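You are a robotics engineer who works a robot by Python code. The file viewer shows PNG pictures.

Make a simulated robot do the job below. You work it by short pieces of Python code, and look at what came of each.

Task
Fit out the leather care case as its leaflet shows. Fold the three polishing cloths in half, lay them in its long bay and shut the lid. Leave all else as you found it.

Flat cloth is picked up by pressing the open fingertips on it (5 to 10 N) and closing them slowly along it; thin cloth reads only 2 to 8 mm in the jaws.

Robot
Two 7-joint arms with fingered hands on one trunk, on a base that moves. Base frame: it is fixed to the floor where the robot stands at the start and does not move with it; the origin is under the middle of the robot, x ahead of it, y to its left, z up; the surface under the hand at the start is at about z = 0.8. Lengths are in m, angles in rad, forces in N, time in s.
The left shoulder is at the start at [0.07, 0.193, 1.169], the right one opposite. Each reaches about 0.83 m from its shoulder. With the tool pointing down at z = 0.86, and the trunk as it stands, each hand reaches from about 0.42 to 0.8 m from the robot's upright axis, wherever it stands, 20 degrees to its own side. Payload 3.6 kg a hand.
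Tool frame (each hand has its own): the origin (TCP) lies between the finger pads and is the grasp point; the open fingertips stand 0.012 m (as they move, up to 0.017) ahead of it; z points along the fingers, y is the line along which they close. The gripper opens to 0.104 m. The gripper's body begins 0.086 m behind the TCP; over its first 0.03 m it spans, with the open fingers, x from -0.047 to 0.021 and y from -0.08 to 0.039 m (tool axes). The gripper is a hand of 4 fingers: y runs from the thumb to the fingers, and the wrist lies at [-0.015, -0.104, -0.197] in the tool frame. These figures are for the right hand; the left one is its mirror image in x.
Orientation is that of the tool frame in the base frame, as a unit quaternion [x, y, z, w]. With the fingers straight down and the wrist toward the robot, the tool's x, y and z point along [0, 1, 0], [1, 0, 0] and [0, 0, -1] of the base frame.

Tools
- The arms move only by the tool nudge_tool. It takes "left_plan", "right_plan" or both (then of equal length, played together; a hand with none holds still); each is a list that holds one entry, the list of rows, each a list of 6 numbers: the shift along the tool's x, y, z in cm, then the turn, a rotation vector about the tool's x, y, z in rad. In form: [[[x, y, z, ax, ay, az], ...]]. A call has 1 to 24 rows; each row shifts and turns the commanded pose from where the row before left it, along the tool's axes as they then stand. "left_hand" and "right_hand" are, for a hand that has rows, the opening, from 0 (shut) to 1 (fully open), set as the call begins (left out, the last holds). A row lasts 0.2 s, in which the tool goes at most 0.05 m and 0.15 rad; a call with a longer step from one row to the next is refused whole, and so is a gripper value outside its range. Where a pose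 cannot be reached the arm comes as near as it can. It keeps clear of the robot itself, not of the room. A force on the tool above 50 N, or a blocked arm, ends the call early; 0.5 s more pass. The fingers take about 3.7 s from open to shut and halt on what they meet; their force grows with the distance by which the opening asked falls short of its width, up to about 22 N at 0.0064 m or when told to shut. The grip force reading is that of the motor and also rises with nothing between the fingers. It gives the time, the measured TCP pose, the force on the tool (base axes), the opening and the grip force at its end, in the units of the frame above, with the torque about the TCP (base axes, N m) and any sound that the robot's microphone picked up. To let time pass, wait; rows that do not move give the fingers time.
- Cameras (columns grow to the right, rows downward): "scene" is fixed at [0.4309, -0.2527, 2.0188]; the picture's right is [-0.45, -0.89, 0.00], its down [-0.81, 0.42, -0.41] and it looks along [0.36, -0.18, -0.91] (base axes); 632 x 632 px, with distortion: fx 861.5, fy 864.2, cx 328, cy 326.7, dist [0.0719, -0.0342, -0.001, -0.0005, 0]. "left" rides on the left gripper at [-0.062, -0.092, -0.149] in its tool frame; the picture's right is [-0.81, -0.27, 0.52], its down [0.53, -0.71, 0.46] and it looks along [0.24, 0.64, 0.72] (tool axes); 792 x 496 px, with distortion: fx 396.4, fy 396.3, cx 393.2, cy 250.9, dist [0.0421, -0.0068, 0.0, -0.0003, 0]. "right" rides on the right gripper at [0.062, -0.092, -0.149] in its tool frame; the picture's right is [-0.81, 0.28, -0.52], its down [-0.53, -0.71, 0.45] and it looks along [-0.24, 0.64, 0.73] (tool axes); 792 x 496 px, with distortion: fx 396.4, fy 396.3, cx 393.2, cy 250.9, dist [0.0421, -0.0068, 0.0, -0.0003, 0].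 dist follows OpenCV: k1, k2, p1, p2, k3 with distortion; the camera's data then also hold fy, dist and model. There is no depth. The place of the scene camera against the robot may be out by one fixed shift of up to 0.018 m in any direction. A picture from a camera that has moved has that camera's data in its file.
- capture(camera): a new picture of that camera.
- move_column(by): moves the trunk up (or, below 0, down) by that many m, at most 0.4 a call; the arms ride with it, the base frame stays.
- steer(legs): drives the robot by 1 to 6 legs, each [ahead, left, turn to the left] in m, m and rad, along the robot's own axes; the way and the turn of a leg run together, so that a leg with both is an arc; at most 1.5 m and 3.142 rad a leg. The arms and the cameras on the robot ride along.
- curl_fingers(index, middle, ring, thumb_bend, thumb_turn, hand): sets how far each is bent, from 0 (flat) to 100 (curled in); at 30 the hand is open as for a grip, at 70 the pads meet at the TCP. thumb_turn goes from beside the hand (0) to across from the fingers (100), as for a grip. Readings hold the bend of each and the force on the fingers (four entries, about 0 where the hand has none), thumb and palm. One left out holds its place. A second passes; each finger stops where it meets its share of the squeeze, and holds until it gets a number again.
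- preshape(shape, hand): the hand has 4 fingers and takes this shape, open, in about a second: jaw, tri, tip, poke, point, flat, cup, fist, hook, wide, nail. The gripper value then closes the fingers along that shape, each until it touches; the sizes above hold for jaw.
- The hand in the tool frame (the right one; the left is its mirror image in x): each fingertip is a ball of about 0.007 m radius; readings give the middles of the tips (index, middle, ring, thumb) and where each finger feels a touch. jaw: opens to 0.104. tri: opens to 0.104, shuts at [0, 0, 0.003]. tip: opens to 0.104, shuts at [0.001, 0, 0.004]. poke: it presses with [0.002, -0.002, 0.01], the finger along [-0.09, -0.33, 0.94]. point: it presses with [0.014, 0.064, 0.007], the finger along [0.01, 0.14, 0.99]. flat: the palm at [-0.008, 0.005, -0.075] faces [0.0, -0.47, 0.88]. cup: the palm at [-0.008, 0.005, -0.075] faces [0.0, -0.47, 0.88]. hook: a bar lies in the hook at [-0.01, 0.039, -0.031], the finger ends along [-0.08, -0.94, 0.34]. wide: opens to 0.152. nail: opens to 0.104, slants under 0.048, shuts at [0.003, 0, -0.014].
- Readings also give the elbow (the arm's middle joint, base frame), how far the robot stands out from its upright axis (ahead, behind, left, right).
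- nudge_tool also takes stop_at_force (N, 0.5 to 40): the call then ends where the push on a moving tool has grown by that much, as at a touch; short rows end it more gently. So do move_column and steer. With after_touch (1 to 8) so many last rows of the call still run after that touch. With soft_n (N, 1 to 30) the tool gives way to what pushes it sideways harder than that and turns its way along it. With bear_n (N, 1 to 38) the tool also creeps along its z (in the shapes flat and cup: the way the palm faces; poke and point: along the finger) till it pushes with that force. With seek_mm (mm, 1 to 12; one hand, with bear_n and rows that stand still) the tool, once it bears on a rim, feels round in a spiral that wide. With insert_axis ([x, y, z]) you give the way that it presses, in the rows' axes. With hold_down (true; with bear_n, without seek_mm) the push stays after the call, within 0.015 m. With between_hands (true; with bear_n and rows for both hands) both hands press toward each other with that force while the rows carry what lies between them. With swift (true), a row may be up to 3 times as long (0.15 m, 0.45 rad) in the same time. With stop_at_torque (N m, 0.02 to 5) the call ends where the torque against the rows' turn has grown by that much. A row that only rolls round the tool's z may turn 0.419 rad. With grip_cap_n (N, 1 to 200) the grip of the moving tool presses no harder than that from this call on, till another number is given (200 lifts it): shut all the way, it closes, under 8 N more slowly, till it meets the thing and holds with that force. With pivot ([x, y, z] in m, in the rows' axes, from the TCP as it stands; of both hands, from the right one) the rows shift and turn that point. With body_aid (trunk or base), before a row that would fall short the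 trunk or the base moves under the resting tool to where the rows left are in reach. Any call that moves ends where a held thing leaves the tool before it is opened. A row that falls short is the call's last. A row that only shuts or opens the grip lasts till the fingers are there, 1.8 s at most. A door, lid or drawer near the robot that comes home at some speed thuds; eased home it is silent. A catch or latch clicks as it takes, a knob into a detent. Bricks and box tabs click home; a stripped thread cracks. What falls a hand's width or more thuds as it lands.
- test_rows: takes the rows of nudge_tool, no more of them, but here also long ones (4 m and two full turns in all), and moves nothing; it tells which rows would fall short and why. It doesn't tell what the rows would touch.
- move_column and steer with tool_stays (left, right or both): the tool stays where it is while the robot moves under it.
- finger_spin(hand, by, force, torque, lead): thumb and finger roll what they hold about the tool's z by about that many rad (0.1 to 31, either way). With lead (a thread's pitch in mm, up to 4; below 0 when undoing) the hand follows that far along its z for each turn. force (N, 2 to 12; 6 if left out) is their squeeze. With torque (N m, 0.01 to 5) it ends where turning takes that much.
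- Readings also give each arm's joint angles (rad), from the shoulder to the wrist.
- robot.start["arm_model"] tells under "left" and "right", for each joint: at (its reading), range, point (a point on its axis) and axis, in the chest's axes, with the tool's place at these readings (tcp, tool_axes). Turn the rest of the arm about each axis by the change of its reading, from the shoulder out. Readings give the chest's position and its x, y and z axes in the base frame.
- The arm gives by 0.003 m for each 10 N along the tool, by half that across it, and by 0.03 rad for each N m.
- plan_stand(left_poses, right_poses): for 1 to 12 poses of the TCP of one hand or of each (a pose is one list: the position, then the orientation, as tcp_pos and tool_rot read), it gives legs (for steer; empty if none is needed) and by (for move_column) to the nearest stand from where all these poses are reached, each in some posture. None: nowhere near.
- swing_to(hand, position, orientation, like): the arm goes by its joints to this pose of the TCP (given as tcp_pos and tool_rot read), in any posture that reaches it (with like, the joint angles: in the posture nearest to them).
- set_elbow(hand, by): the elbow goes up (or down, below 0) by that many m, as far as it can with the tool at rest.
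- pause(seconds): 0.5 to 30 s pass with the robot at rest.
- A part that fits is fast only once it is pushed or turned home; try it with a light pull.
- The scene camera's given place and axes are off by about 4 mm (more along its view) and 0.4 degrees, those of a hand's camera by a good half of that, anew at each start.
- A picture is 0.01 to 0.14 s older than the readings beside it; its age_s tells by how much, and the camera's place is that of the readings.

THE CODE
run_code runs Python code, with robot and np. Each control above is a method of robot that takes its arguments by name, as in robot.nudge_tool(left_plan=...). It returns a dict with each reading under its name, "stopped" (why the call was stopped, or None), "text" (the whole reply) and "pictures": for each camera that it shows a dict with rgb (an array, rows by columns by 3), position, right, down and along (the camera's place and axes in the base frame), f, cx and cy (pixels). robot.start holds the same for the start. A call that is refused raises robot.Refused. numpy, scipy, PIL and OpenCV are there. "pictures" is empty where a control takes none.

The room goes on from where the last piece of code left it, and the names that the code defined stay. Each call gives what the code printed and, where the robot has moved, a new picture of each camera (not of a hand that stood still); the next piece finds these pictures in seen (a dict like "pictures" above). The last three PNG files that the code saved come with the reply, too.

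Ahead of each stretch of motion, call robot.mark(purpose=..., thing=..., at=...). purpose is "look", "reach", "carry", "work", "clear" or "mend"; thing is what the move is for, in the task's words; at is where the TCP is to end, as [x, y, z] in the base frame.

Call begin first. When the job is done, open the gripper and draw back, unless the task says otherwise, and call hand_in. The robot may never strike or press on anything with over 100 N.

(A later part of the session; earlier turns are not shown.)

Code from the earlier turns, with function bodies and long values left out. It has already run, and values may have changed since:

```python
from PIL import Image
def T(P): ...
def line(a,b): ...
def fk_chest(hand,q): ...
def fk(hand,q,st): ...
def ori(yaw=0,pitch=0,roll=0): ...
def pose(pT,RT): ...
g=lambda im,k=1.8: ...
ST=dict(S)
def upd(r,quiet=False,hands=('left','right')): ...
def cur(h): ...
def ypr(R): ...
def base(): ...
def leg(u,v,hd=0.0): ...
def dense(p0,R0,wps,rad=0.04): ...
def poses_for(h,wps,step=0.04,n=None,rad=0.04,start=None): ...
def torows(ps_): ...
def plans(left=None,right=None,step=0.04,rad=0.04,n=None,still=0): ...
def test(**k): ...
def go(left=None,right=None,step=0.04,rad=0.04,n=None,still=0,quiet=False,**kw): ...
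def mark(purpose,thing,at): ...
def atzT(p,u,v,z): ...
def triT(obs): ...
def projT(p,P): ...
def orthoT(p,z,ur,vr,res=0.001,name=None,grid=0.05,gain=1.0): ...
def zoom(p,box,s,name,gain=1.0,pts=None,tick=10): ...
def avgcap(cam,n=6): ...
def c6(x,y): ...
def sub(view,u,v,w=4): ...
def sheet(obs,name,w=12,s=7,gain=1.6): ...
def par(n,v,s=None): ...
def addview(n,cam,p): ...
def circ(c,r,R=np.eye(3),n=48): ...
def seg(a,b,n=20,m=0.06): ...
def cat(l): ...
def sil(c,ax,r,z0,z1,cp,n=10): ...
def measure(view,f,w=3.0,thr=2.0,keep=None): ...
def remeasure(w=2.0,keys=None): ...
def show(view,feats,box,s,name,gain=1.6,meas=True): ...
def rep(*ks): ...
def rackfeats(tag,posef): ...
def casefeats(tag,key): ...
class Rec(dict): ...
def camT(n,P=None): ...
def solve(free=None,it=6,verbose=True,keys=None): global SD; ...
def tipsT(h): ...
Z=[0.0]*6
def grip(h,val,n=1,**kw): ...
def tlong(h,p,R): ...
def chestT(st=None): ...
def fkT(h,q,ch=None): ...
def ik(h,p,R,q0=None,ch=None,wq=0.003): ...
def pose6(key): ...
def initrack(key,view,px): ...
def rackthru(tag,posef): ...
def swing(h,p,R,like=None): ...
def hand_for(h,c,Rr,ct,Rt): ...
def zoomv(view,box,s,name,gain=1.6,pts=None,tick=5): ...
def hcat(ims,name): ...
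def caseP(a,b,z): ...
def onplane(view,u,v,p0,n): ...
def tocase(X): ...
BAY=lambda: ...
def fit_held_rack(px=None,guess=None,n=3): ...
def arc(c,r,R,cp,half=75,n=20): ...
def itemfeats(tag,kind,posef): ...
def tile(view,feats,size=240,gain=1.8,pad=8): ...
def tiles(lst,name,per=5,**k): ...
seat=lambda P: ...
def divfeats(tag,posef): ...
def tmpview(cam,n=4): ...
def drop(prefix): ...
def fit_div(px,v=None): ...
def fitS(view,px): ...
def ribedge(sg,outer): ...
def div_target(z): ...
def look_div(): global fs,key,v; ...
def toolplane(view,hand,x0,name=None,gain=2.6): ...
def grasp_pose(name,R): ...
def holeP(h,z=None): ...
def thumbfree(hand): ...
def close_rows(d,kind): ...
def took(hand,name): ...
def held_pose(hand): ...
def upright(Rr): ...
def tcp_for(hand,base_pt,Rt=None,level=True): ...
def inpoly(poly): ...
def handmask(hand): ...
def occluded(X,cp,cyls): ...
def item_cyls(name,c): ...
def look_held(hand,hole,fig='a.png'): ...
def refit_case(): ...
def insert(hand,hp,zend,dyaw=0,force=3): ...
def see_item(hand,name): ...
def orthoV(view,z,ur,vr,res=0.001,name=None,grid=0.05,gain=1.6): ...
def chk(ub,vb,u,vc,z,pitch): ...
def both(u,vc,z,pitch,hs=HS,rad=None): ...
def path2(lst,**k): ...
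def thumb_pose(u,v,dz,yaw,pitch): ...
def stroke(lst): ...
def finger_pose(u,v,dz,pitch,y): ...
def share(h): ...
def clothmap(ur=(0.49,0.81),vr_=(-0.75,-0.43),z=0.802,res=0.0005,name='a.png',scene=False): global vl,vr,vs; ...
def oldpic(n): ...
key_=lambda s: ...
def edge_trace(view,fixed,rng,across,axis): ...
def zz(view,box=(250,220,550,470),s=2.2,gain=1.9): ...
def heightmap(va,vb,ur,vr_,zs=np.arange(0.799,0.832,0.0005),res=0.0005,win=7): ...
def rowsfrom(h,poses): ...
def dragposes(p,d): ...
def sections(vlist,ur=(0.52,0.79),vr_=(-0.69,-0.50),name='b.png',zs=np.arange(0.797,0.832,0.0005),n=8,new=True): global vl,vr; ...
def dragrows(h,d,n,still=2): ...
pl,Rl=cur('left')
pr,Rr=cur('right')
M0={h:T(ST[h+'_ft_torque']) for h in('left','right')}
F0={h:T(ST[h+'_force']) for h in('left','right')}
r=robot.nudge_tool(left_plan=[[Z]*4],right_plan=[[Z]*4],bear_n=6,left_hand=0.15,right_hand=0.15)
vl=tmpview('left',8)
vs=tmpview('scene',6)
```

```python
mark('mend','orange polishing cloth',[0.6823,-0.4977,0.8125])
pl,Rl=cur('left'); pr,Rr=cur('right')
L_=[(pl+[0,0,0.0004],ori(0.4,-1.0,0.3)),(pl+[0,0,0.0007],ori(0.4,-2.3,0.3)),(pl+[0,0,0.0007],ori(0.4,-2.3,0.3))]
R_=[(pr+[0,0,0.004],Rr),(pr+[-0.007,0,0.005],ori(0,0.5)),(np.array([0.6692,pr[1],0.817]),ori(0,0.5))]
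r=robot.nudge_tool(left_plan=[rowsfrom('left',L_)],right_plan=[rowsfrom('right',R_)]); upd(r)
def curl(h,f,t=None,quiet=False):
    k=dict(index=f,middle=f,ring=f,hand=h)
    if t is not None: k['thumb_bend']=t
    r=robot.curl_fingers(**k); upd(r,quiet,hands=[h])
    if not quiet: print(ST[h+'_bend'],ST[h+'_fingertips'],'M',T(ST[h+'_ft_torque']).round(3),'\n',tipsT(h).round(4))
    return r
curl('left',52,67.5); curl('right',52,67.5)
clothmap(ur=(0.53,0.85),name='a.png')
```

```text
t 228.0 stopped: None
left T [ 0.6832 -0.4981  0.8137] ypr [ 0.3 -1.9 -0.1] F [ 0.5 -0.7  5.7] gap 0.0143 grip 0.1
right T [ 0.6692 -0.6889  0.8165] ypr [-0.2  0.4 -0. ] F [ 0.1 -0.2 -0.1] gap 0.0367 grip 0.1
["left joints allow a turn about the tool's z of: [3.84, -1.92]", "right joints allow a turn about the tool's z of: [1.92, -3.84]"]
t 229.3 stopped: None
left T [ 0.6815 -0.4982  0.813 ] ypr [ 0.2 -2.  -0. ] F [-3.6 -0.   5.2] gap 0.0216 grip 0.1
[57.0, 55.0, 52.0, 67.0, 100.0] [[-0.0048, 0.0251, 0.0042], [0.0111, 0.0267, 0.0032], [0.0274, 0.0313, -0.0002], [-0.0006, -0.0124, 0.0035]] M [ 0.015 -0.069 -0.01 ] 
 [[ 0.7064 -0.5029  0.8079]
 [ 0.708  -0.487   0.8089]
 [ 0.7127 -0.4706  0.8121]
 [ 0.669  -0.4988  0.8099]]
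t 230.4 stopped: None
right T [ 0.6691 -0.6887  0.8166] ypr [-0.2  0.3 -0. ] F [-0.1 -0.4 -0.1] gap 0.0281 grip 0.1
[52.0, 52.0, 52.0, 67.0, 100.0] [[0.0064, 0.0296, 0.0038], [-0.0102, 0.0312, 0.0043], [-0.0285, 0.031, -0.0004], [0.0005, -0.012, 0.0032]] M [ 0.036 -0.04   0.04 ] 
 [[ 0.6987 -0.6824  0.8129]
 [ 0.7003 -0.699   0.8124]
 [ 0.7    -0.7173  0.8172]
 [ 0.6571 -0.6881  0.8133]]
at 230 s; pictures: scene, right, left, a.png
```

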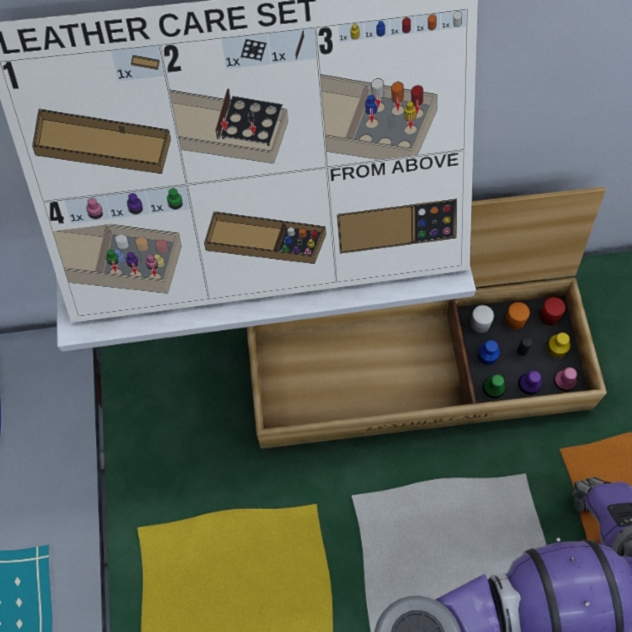

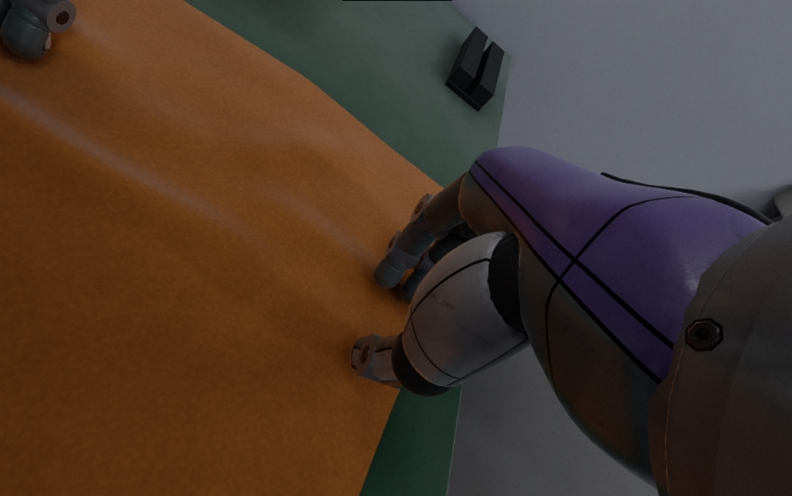

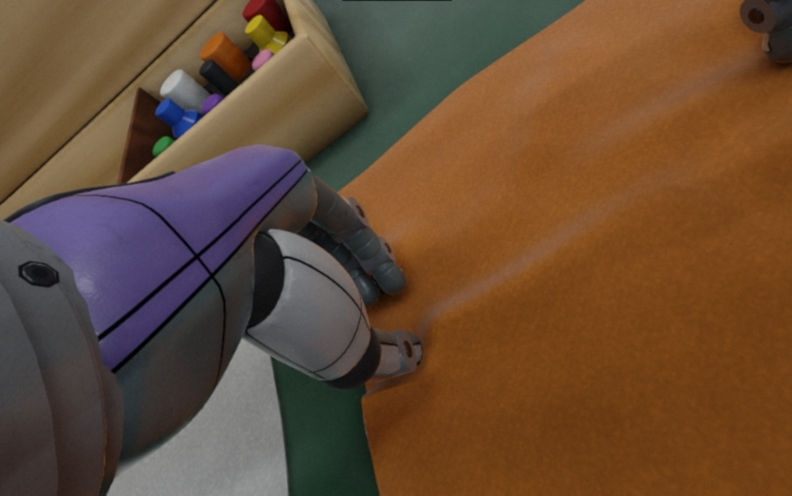

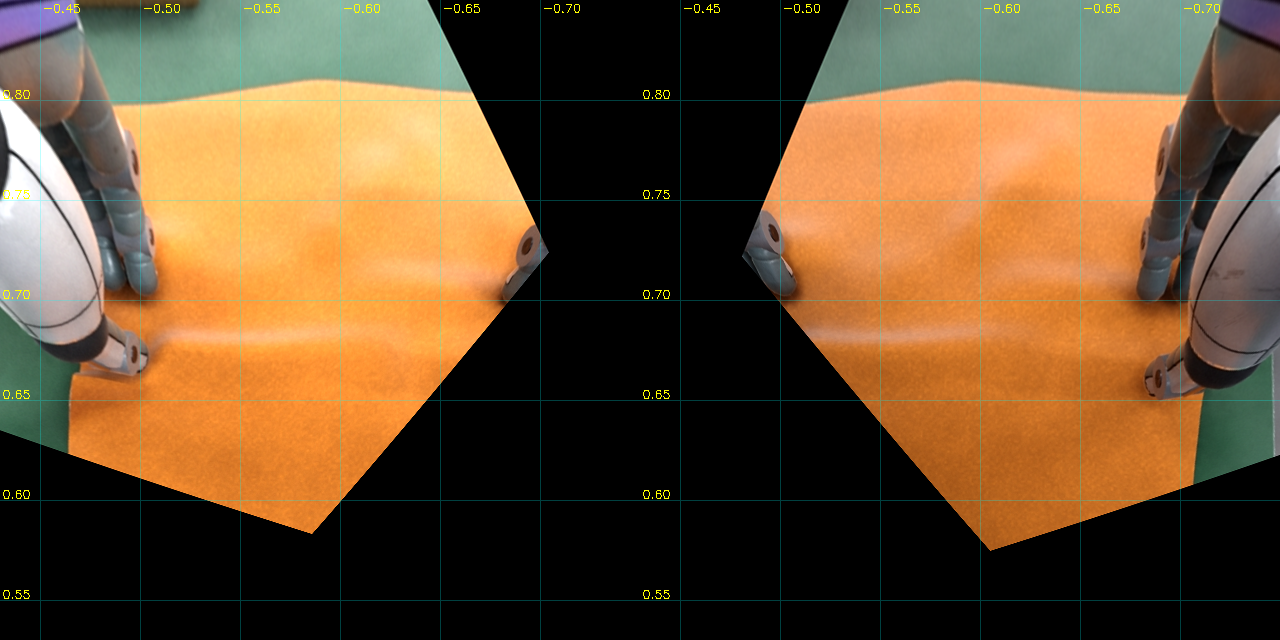

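```python
mark('work','orange polishing cloth',[0.669,-0.6887,0.812])
def meanFT(h,n=6):
    return T(ST[h+'_force']),T(ST[h+'_ft_torque'])
Fb,Mb=meanFT('right')
r=robot.nudge_tool(right_plan=[[[0,0,0.3,0,0,0],Z,Z,Z,Z]],bear_n=8); upd(r,hands=['right'])
F,M=meanFT('right'); print('base',Fb,Mb,'now',F,M,'cop',-((M-Mb)[1]+0.011*(F-Fb)[0])/(F-Fb)[2], r.get('right_mean force')); print(ST['right_fingertips'],ST['right_bend'],'\n',tipsT('right').round(4))
```

```text
t 231.6 stopped: None
right T [ 0.669  -0.688   0.8126] ypr [-0.1  0.6  0.1] F [-1.9 -0.8  8. ] gap 0.0286 grip 0.2
["right joints allow a turn about the tool's z of: [1.92, -3.84]"]
base [-0.0853 -0.3503 -0.1   ] [ 0.0359 -0.0401  0.04  ] now [-1.9392 -0.8122  8.    ] [0.0435 0.1435 0.04  ] cop -0.020160140182303617 [-1.97, -0.11, 9.3]
[[0.0064, 0.0296, 0.0038], [-0.0102, 0.0312, 0.0043], [-0.0285, 0.031, -0.0004], [0.0013, -0.0125, 0.0032]] [52.0, 52.0, 52.0, 67.0, 100.0] 
 [[ 0.6987 -0.6816  0.8091]
 [ 0.7003 -0.6982  0.8086]
 [ 0.7    -0.7165  0.8133]
 [ 0.6566 -0.6866  0.8093]]
at 232 s; pictures: scene, right
```

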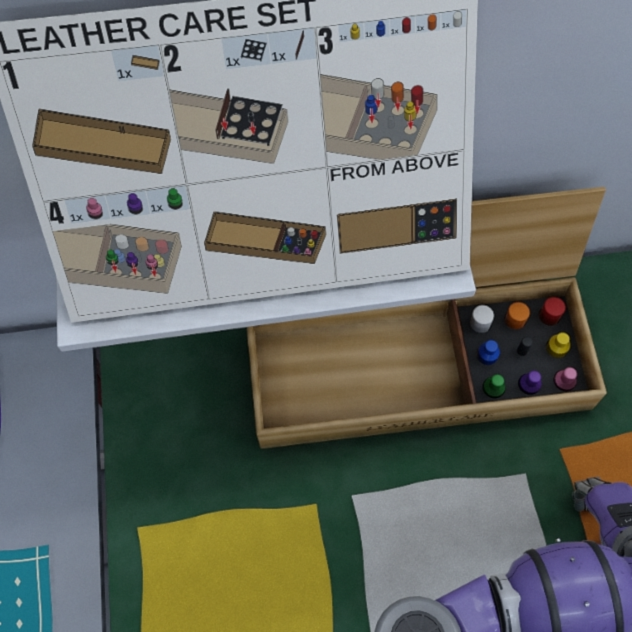

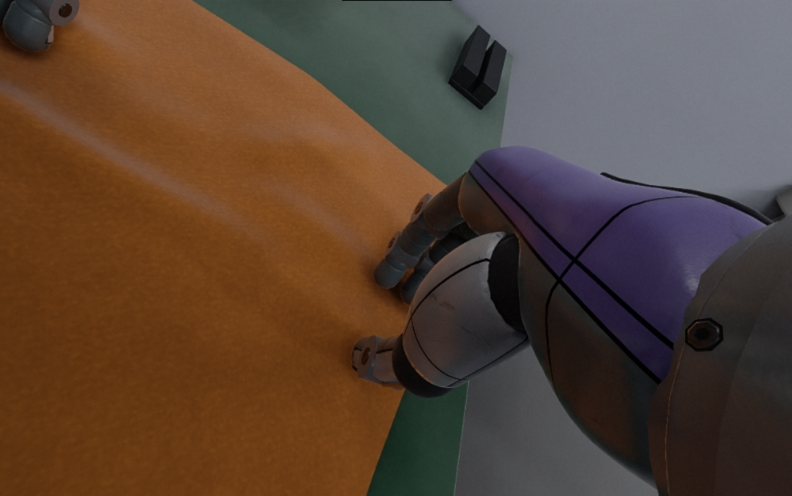

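```python
def cop(h,Fb,Mb):
    F,M=meanFT(h); return round(float(-((M-Mb)[1]+0.011*(F-Fb)[0])/(F-Fb)[2]),4)
Mb=np.array([0.02,-0.02,0.03]); Fb=np.zeros(3)
r=robot.nudge_tool(right_plan=[[[0,0,0,0.022,0,0],Z,Z]],bear_n=8,pivot=[0,-0.015,0.01]); upd(r,hands=['right'])
print(meanFT('right'),'cop',cop('right',Fb,Mb)); print(ST['right_fingertips'],ST['right_bend'],'\n',tipsT('right').round(4))
```

```text
t 232.4 stopped: None
right T [ 0.6696 -0.688   0.8126] ypr [-0.2 -0.2  0.1] F [-1.9 -1.4  7.3] gap 0.0289 grip 0.2
["right joints allow a turn about the tool's z of: [1.92, -3.84]"]
(array([-1.9219, -1.4444,  7.3   ]), array([0.047 , 0.0171, 0.04  ])) cop -0.0022
[[0.0064, 0.0296, 0.0038], [-0.0106, 0.0294, 0.004], [-0.0285, 0.031, -0.0004], [0.0013, -0.0125, 0.0032]] [52.0, 52.0, 52.0, 67.0, 100.0] 
 [[ 0.6992 -0.6817  0.8087]
 [ 0.6989 -0.6987  0.8085]
 [ 0.7005 -0.7166  0.8128]
 [ 0.6571 -0.6866  0.8094]]
at 232 s; pictures: scene
```

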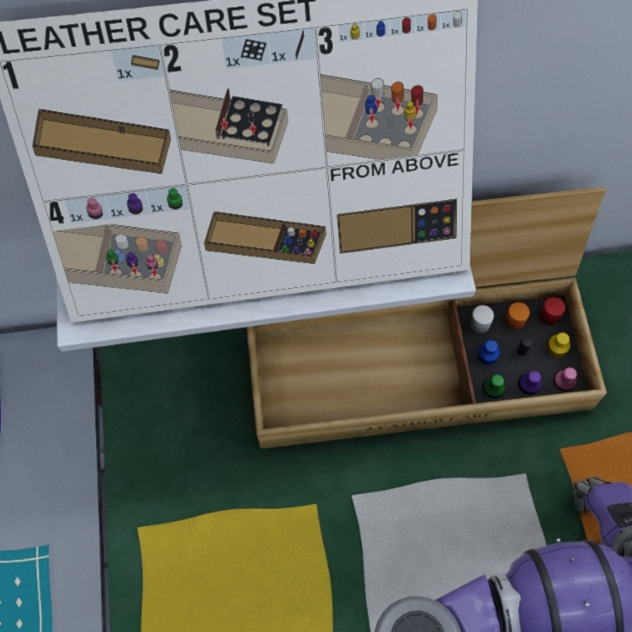

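```python
r=robot.nudge_tool(right_plan=[[[0,0,0,0.009,0,0]]],bear_n=8,pivot=[0,-0.015,0.01]); upd(r,hands=['right']); print('cop',cop('right',Fb,Mb))
curl('right',61); print('cop',cop('right',Fb,Mb))
vr=tmpview('right',6); vl=tmpview('left',6)
zoomv(vr,(280,220,460,440),5,'a.png',gain=2.3)
sections((-0.57,-0.60,-0.63,-0.65,-0.665),ur=(0.58,0.83),new=False)
Image.fromarray(np.hstack([orthoV(vv,0.802,(0.53,0.85),(-0.75,-0.43),0.0005,gain=2.0) for vv in(vl,vr)])).save('c.png')
```

```text
t 233.0 stopped: None
right T [ 0.6697 -0.6879  0.8125] ypr [-0.4 -0.9  0.1] F [-0.2 -0.8  9.5] gap 0.0289 grip 0.1
["right joints allow a turn about the tool's z of: [1.92, -3.84]"]
cop -0.0025
t 234.0 stopped: None
right T [ 0.673  -0.6878  0.8139] ypr [-0.1 -0.1  0.1] F [5.6 0.5 8.6] gap 0.0165 grip 0.1
[61.0, 55.0, 61.0, 67.0, 100.0] [[0.0059, 0.0185, 0.0046], [-0.012, 0.0261, 0.005], [-0.0287, 0.0202, -0.0002], [0.0012, -0.0121, 0.0029]] M [-0.077 -0.315  0.14 ] 
 [[ 0.6915 -0.6819  0.8093]
 [ 0.6991 -0.6998  0.8088]
 [ 0.6932 -0.7165  0.814 ]
 [ 0.6609 -0.6866  0.811 ]]
cop 0.0272
at 234 s; pictures: scene, right, a.png, b.png, c.png
```

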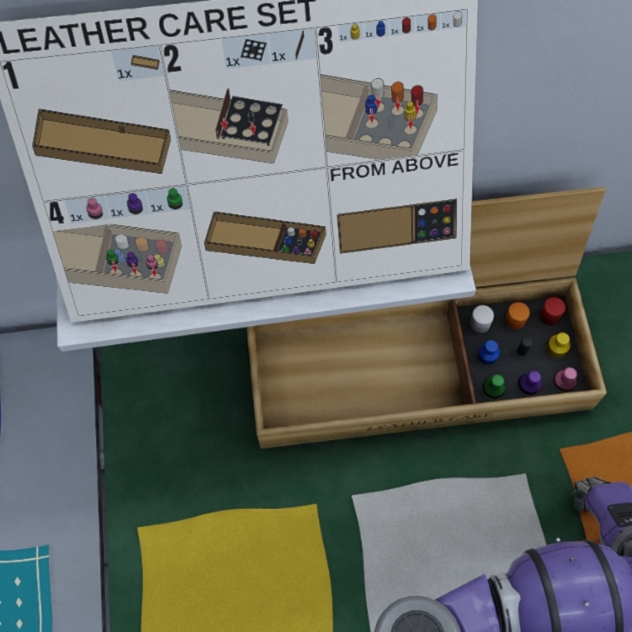

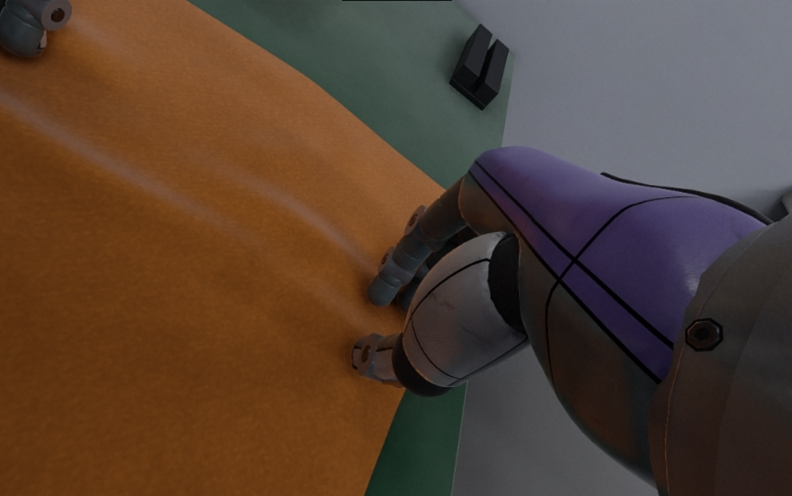

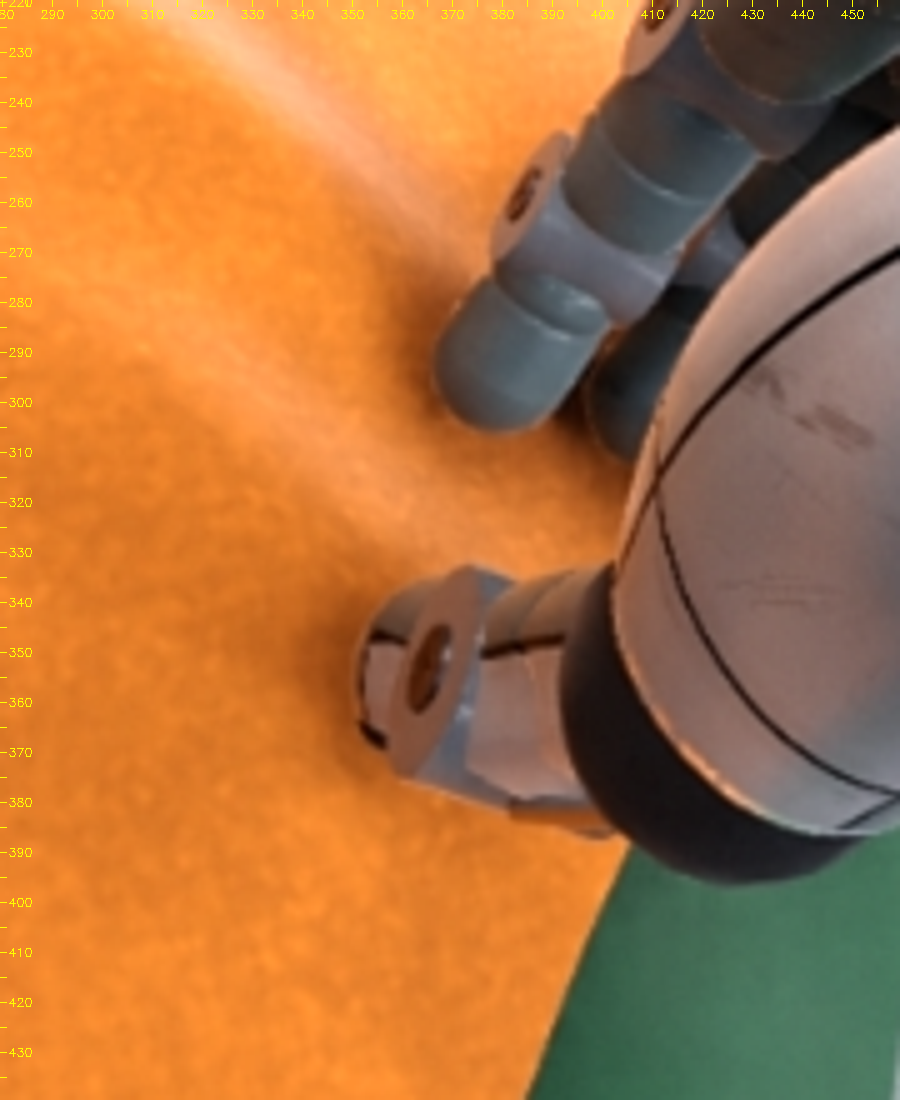

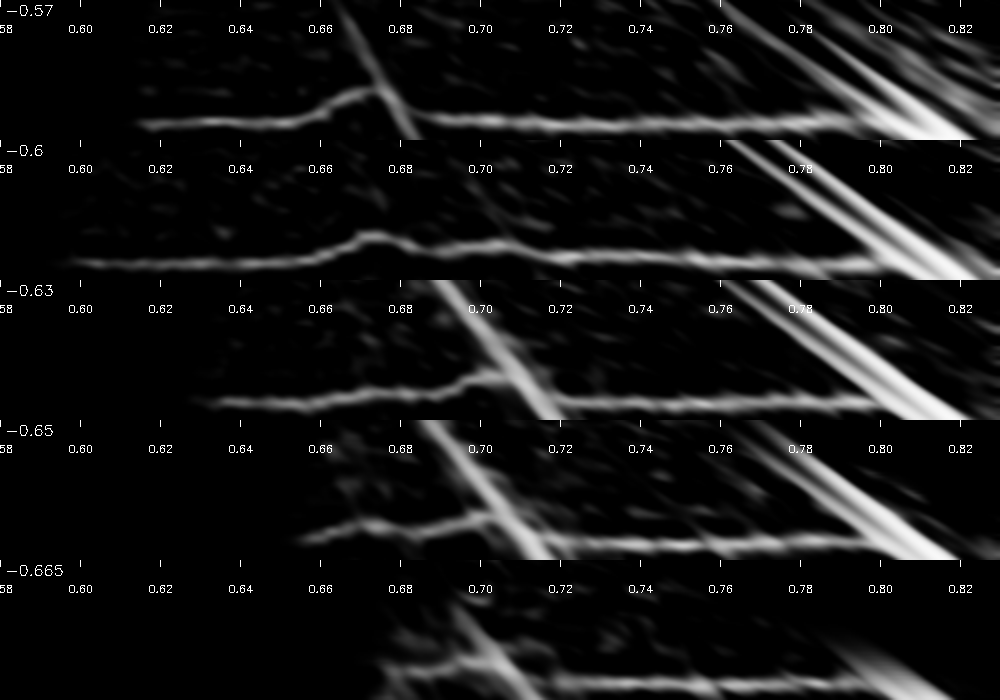

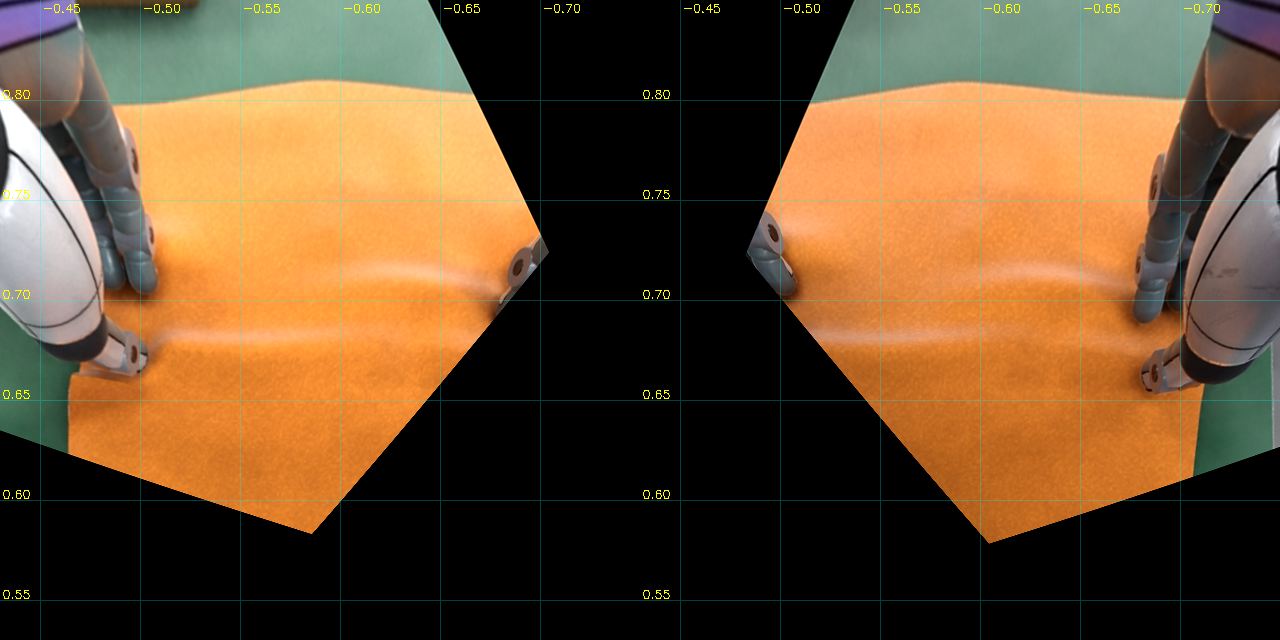

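```python
mark('mend','orange polishing cloth',[0.77,-0.498,0.814])
pl,Rl=cur('left'); pr,Rr=cur('right')
YF=0.0215
fl=finger_pose(0.768,-0.498,0.003,-5,YF); fr=finger_pose(0.771,-0.688,0.003,-5,YF)
go(left=[(pl+[0,0,0.006],Rl)],right=[(pr+[-0.002,0,0.006],Rr)],n=2,quiet=True)
pl,Rl=cur('left'); pr,Rr=cur('right')
go(left=[(pl+[0.004,0,0.012],ori(0,-2),0.01),(fl[0]+[-0.004,0,0.012],fl[1],0.01),fl],right=[(pr+[0.004,0,0.012],ori(0,-2),0.01),(fr[0]+[-0.004,0,0.012],fr[1],0.01),fr],n=6,left_hand=0.28,right_hand=0.28)
r=robot.nudge_tool(left_plan=[dragrows('left',[0.024,0,0],6)],right_plan=[dragrows('right',[0.021,0,0],6)],bear_n=4); upd(r)
for h in('left','right'): print(h,ST[h+'_fingertips'],'\n',tipsT(h).round(4))
clothmap(ur=(0.53,0.85),name='a.png')
sections((-0.54,-0.57,-0.60,-0.63,-0.65),ur=(0.64,0.84),new=False)
```

```text
t 236.4 stopped: None
left T [ 0.7468 -0.4986  0.8177] ypr [ 0.  -5.1  0.1] F [-0.1 -0.4 -0.1] gap 0.0292 grip 0.1
right T [ 0.7503 -0.6882  0.817 ] ypr [ 0.2 -5.1  0.2] F [-0.  -0.2 -0.1] gap 0.0289 grip 0.0
["left joints allow a turn about the tool's z of: [2.094, -1.571]", "right joints allow a turn about the tool's z of: [2.443, -2.269]"]
t 238.5 stopped: None
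left T [ 0.769  -0.4979  0.8138] ypr [ 0.  -4.8 -0.1] F [-3.8  0.5  5.3] gap 0.0289 grip 0.0
right T [ 0.7685 -0.6875  0.8139] ypr [ 0.1 -4.8  0.1] F [-4.7 -0.4  6.8] gap 0.0275 grip 0.2
["left joints allow a turn about the tool's z of: [1.92, -1.396]", "right joints allow a turn about the tool's z of: [2.269, -1.92]"]
left [[-0.0062, 0.021, 0.0035], [0.0111, 0.02, 0.0039], [0.0288, 0.0223, -0.0001], [0.0, -0.0232, 0.0032]] 
 [[ 0.7896 -0.5041  0.8086]
 [ 0.7886 -0.4868  0.8082]
 [ 0.7912 -0.4691  0.812 ]
 [ 0.7456 -0.4979  0.8126]]
right [[0.0062, 0.0205, 0.004], [-0.011, 0.0209, 0.0034], [-0.0278, 0.0222, 0.0007], [-0.0001, -0.0223, 0.0031]] 
 [[ 0.7886 -0.6813  0.8082]
 [ 0.7891 -0.6985  0.8087]
 [ 0.7906 -0.7153  0.8113]
 [ 0.746  -0.6877  0.8127]]
at 239 s; pictures: scene, right, left, a.png, b.png
```

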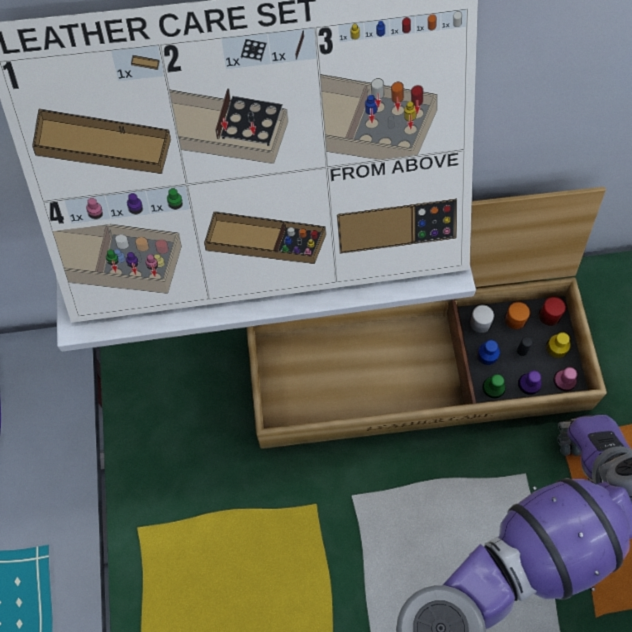

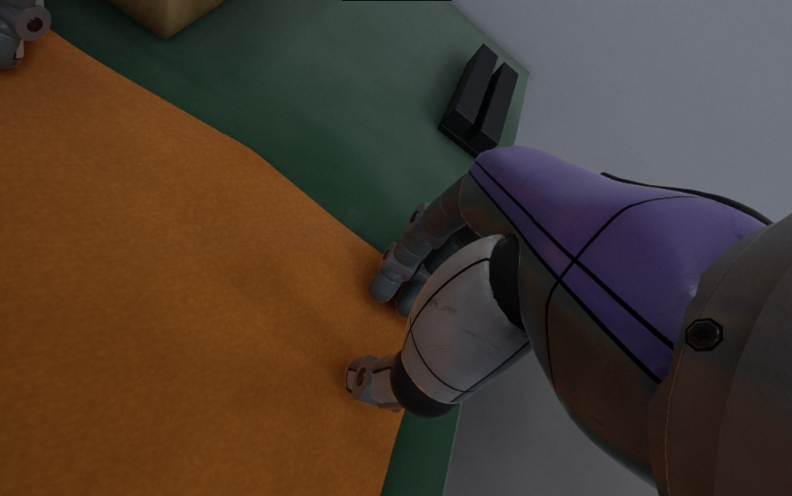

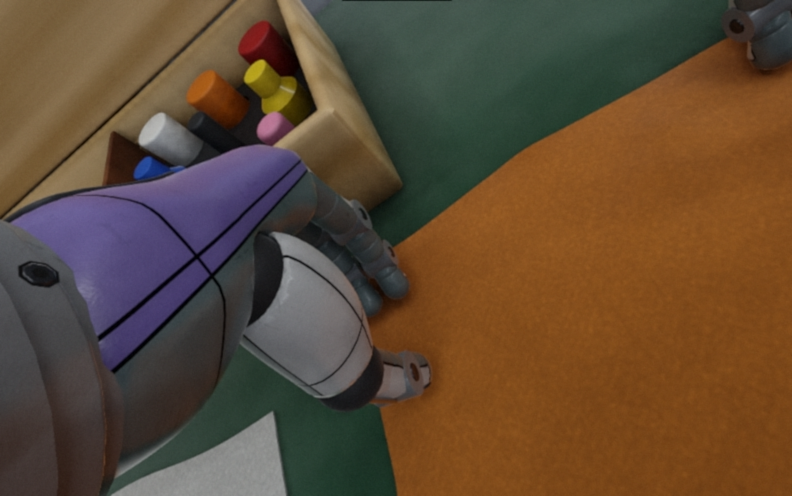

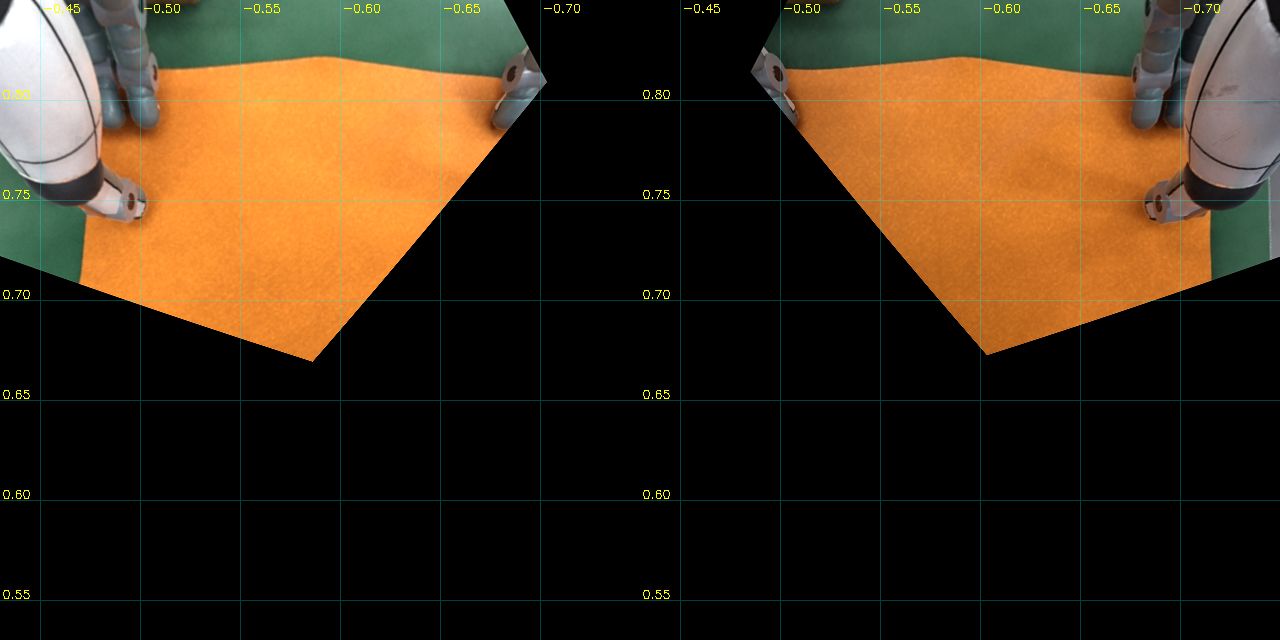

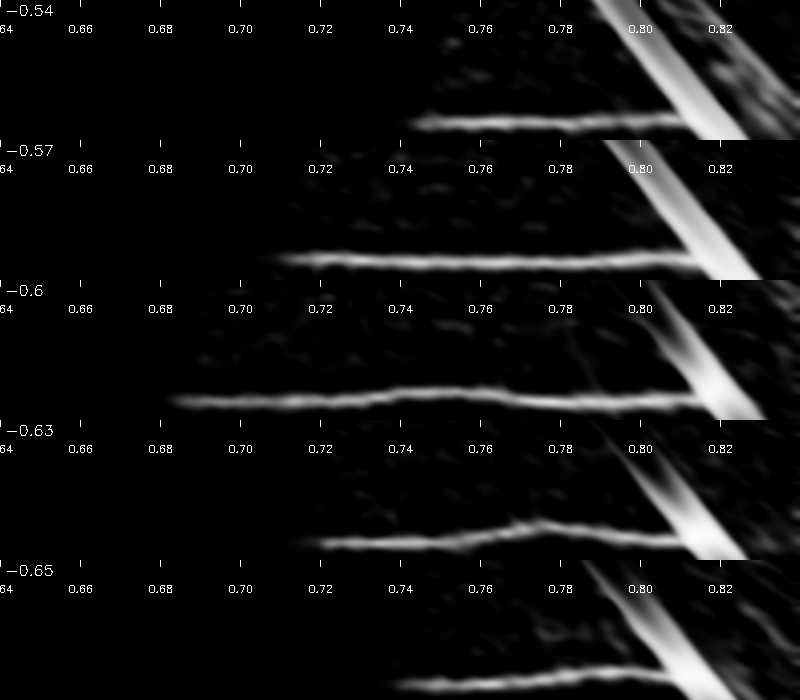

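```python
vs=tmpview('scene',4)
Image.fromarray(orthoV(vs,0.802,(0.50,0.85),(-0.62,-0.36),0.0005,gain=1.3)).save('c.png')
mark('reach','orange polishing cloth',[0.692,-0.498,0.813])
pl,Rl=cur('left'); pr,Rr=cur('right')
tl=np.array([0.692,-0.498,0.8165]); tr=np.array([0.6875,-0.688,0.8165]); Rp=ori(0,-1.5)
go(left=[(pl+[0,0,0.014],Rl,0.008),(tl+[0.002,0,0.010],Rp,0.008),(tl,Rp)],right=[(pr+[0,0,0.014],Rr,0.008),(tr+[0.002,0,0.010],Rp,0.008),(tr,Rp)],n=7)
clothmap(ur=(0.53,0.85),name='a.png')
```

```text
t 240.5 stopped: None
left T [ 0.6939 -0.4976  0.814 ] ypr [ 0.  -1.6 -0. ] F [ 0.  -0.1  0. ] gap 0.0294 grip 0.0
right T [ 0.6894 -0.6887  0.8138] ypr [ 0.  -1.7 -0.2] F [ 0.3 -0.1  0.1] gap 0.0297 grip 0.0
["left joints allow a turn about the tool's z of: [3.665, -2.269]", "right joints allow a turn about the tool's z of: [2.094, -3.665]"]
at 241 s; pictures: scene, right, left, c.png, a.png
```

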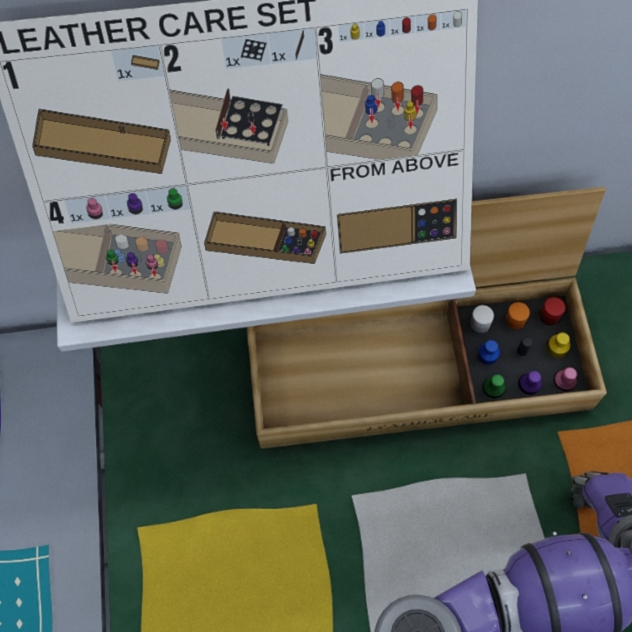

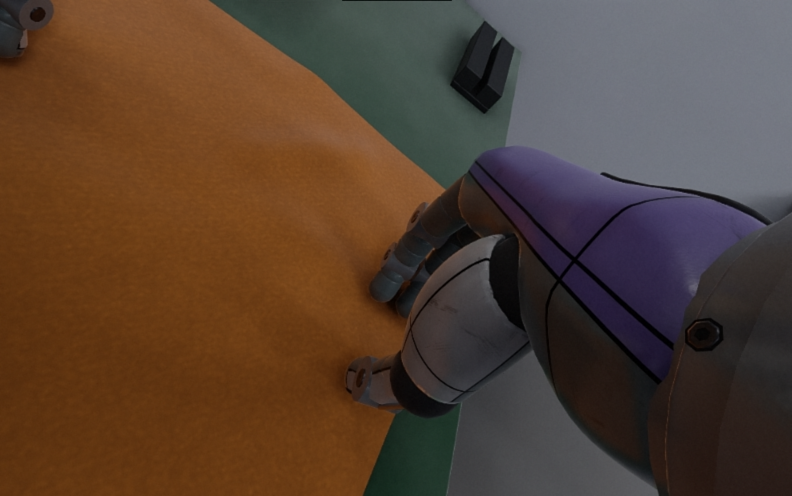

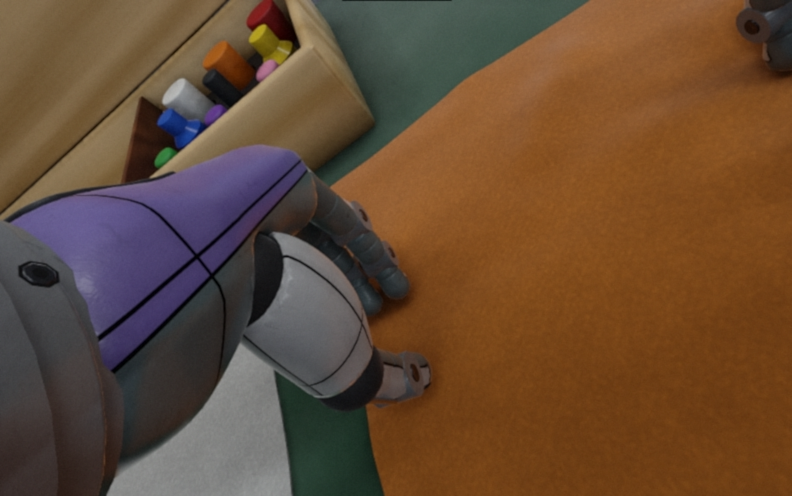

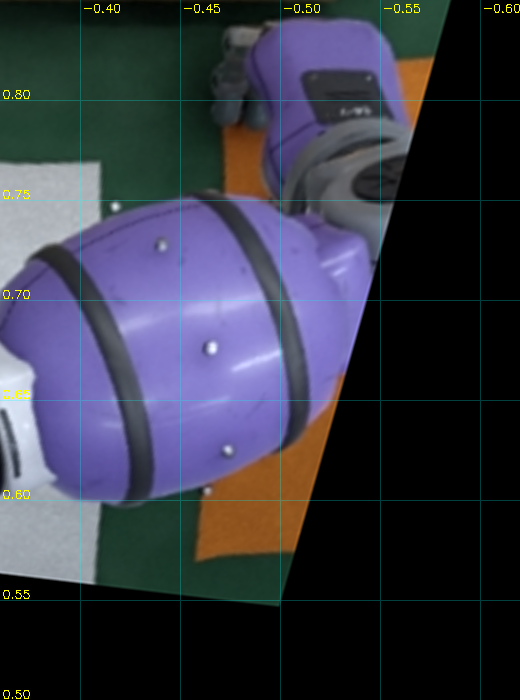

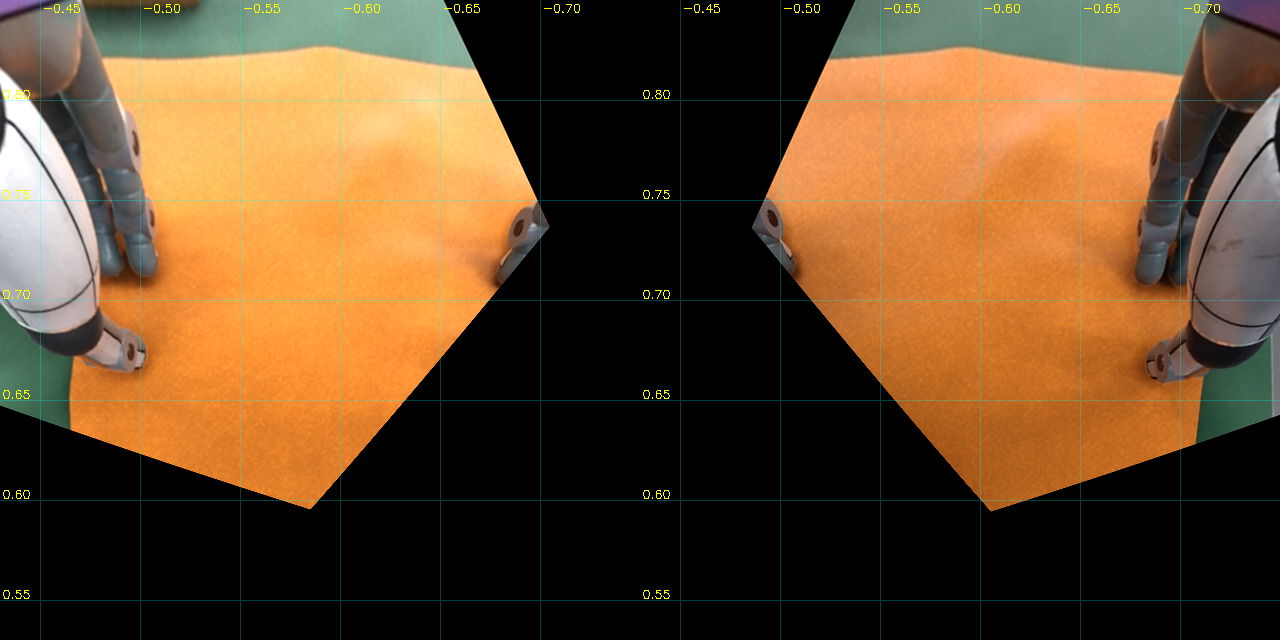

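```python
mark('work','orange polishing cloth',[0.68,-0.498,0.813])
r=robot.nudge_tool(left_plan=[[[0,0.5,-0.05,0,0,0]]],right_plan=[[[0,0.2,-0.05,0,0,0]]]); upd(r,True)
print(tipsT('left').round(4),tipsT('right').round(4))
r=robot.nudge_tool(left_plan=[dragrows('left',[-0.019,0,0],5)],right_plan=[dragrows('right',[-0.019,0,0],5)],bear_n=4); upd(r)
for h in('left','right'): print(h,share(h),ST[h+'_fingertips'],'\n',tipsT(h).round(4))
clothmap(ur=(0.53,0.85),name='a.png')
sections((-0.525,-0.54,-0.57,-0.60,-0.63,-0.65,-0.665),ur=(0.60,0.84),new=False)
```

```text
[[ 0.7211 -0.5036  0.8091]
 [ 0.7209 -0.4873  0.8095]
 [ 0.7213 -0.469   0.8134]
 [ 0.6757 -0.4979  0.8115]] [[ 0.7131 -0.6819  0.8095]
 [ 0.7126 -0.6991  0.8096]
 [ 0.7136 -0.7159  0.8126]
 [ 0.6689 -0.6878  0.8122]]
t 243.0 stopped: None
left T [ 0.6812 -0.4979  0.8134] ypr [ 0.1 -1.2  0. ] F [ 3.5 -0.8  4.5] gap 0.03 grip 0.0
right T [ 0.6733 -0.6881  0.8128] ypr [ 0.  -1.5 -0.3] F [ 3.  -0.5  3.8] gap 0.0286 grip 0.1
["left joints allow a turn about the tool's z of: [3.84, -2.094]", "right joints allow a turn about the tool's z of: [1.92, -3.84]"]
left 0.0235 [[-0.0065, 0.0214, 0.0032], [0.0106, 0.0244, 0.0041], [0.0288, 0.0223, -0.0001], [0.0, -0.0232, 0.0032]] 
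 [[ 0.7025 -0.5043  0.8097]
 [ 0.7055 -0.4872  0.8088]
 [ 0.7034 -0.469   0.813 ]
 [ 0.6579 -0.4979  0.8107]]
right 0.0335 [[0.0062, 0.0218, 0.0036], [-0.0113, 0.0211, 0.0044], [-0.0278, 0.0222, 0.0007], [-0.0004, -0.022, 0.003]] 
 [[ 0.6949 -0.6819  0.8086]
 [ 0.6942 -0.6994  0.8079]
 [ 0.6955 -0.7159  0.8117]
 [ 0.6512 -0.6886  0.8104]]
at 243 s; pictures: scene, right, left, a.png, b.png
```

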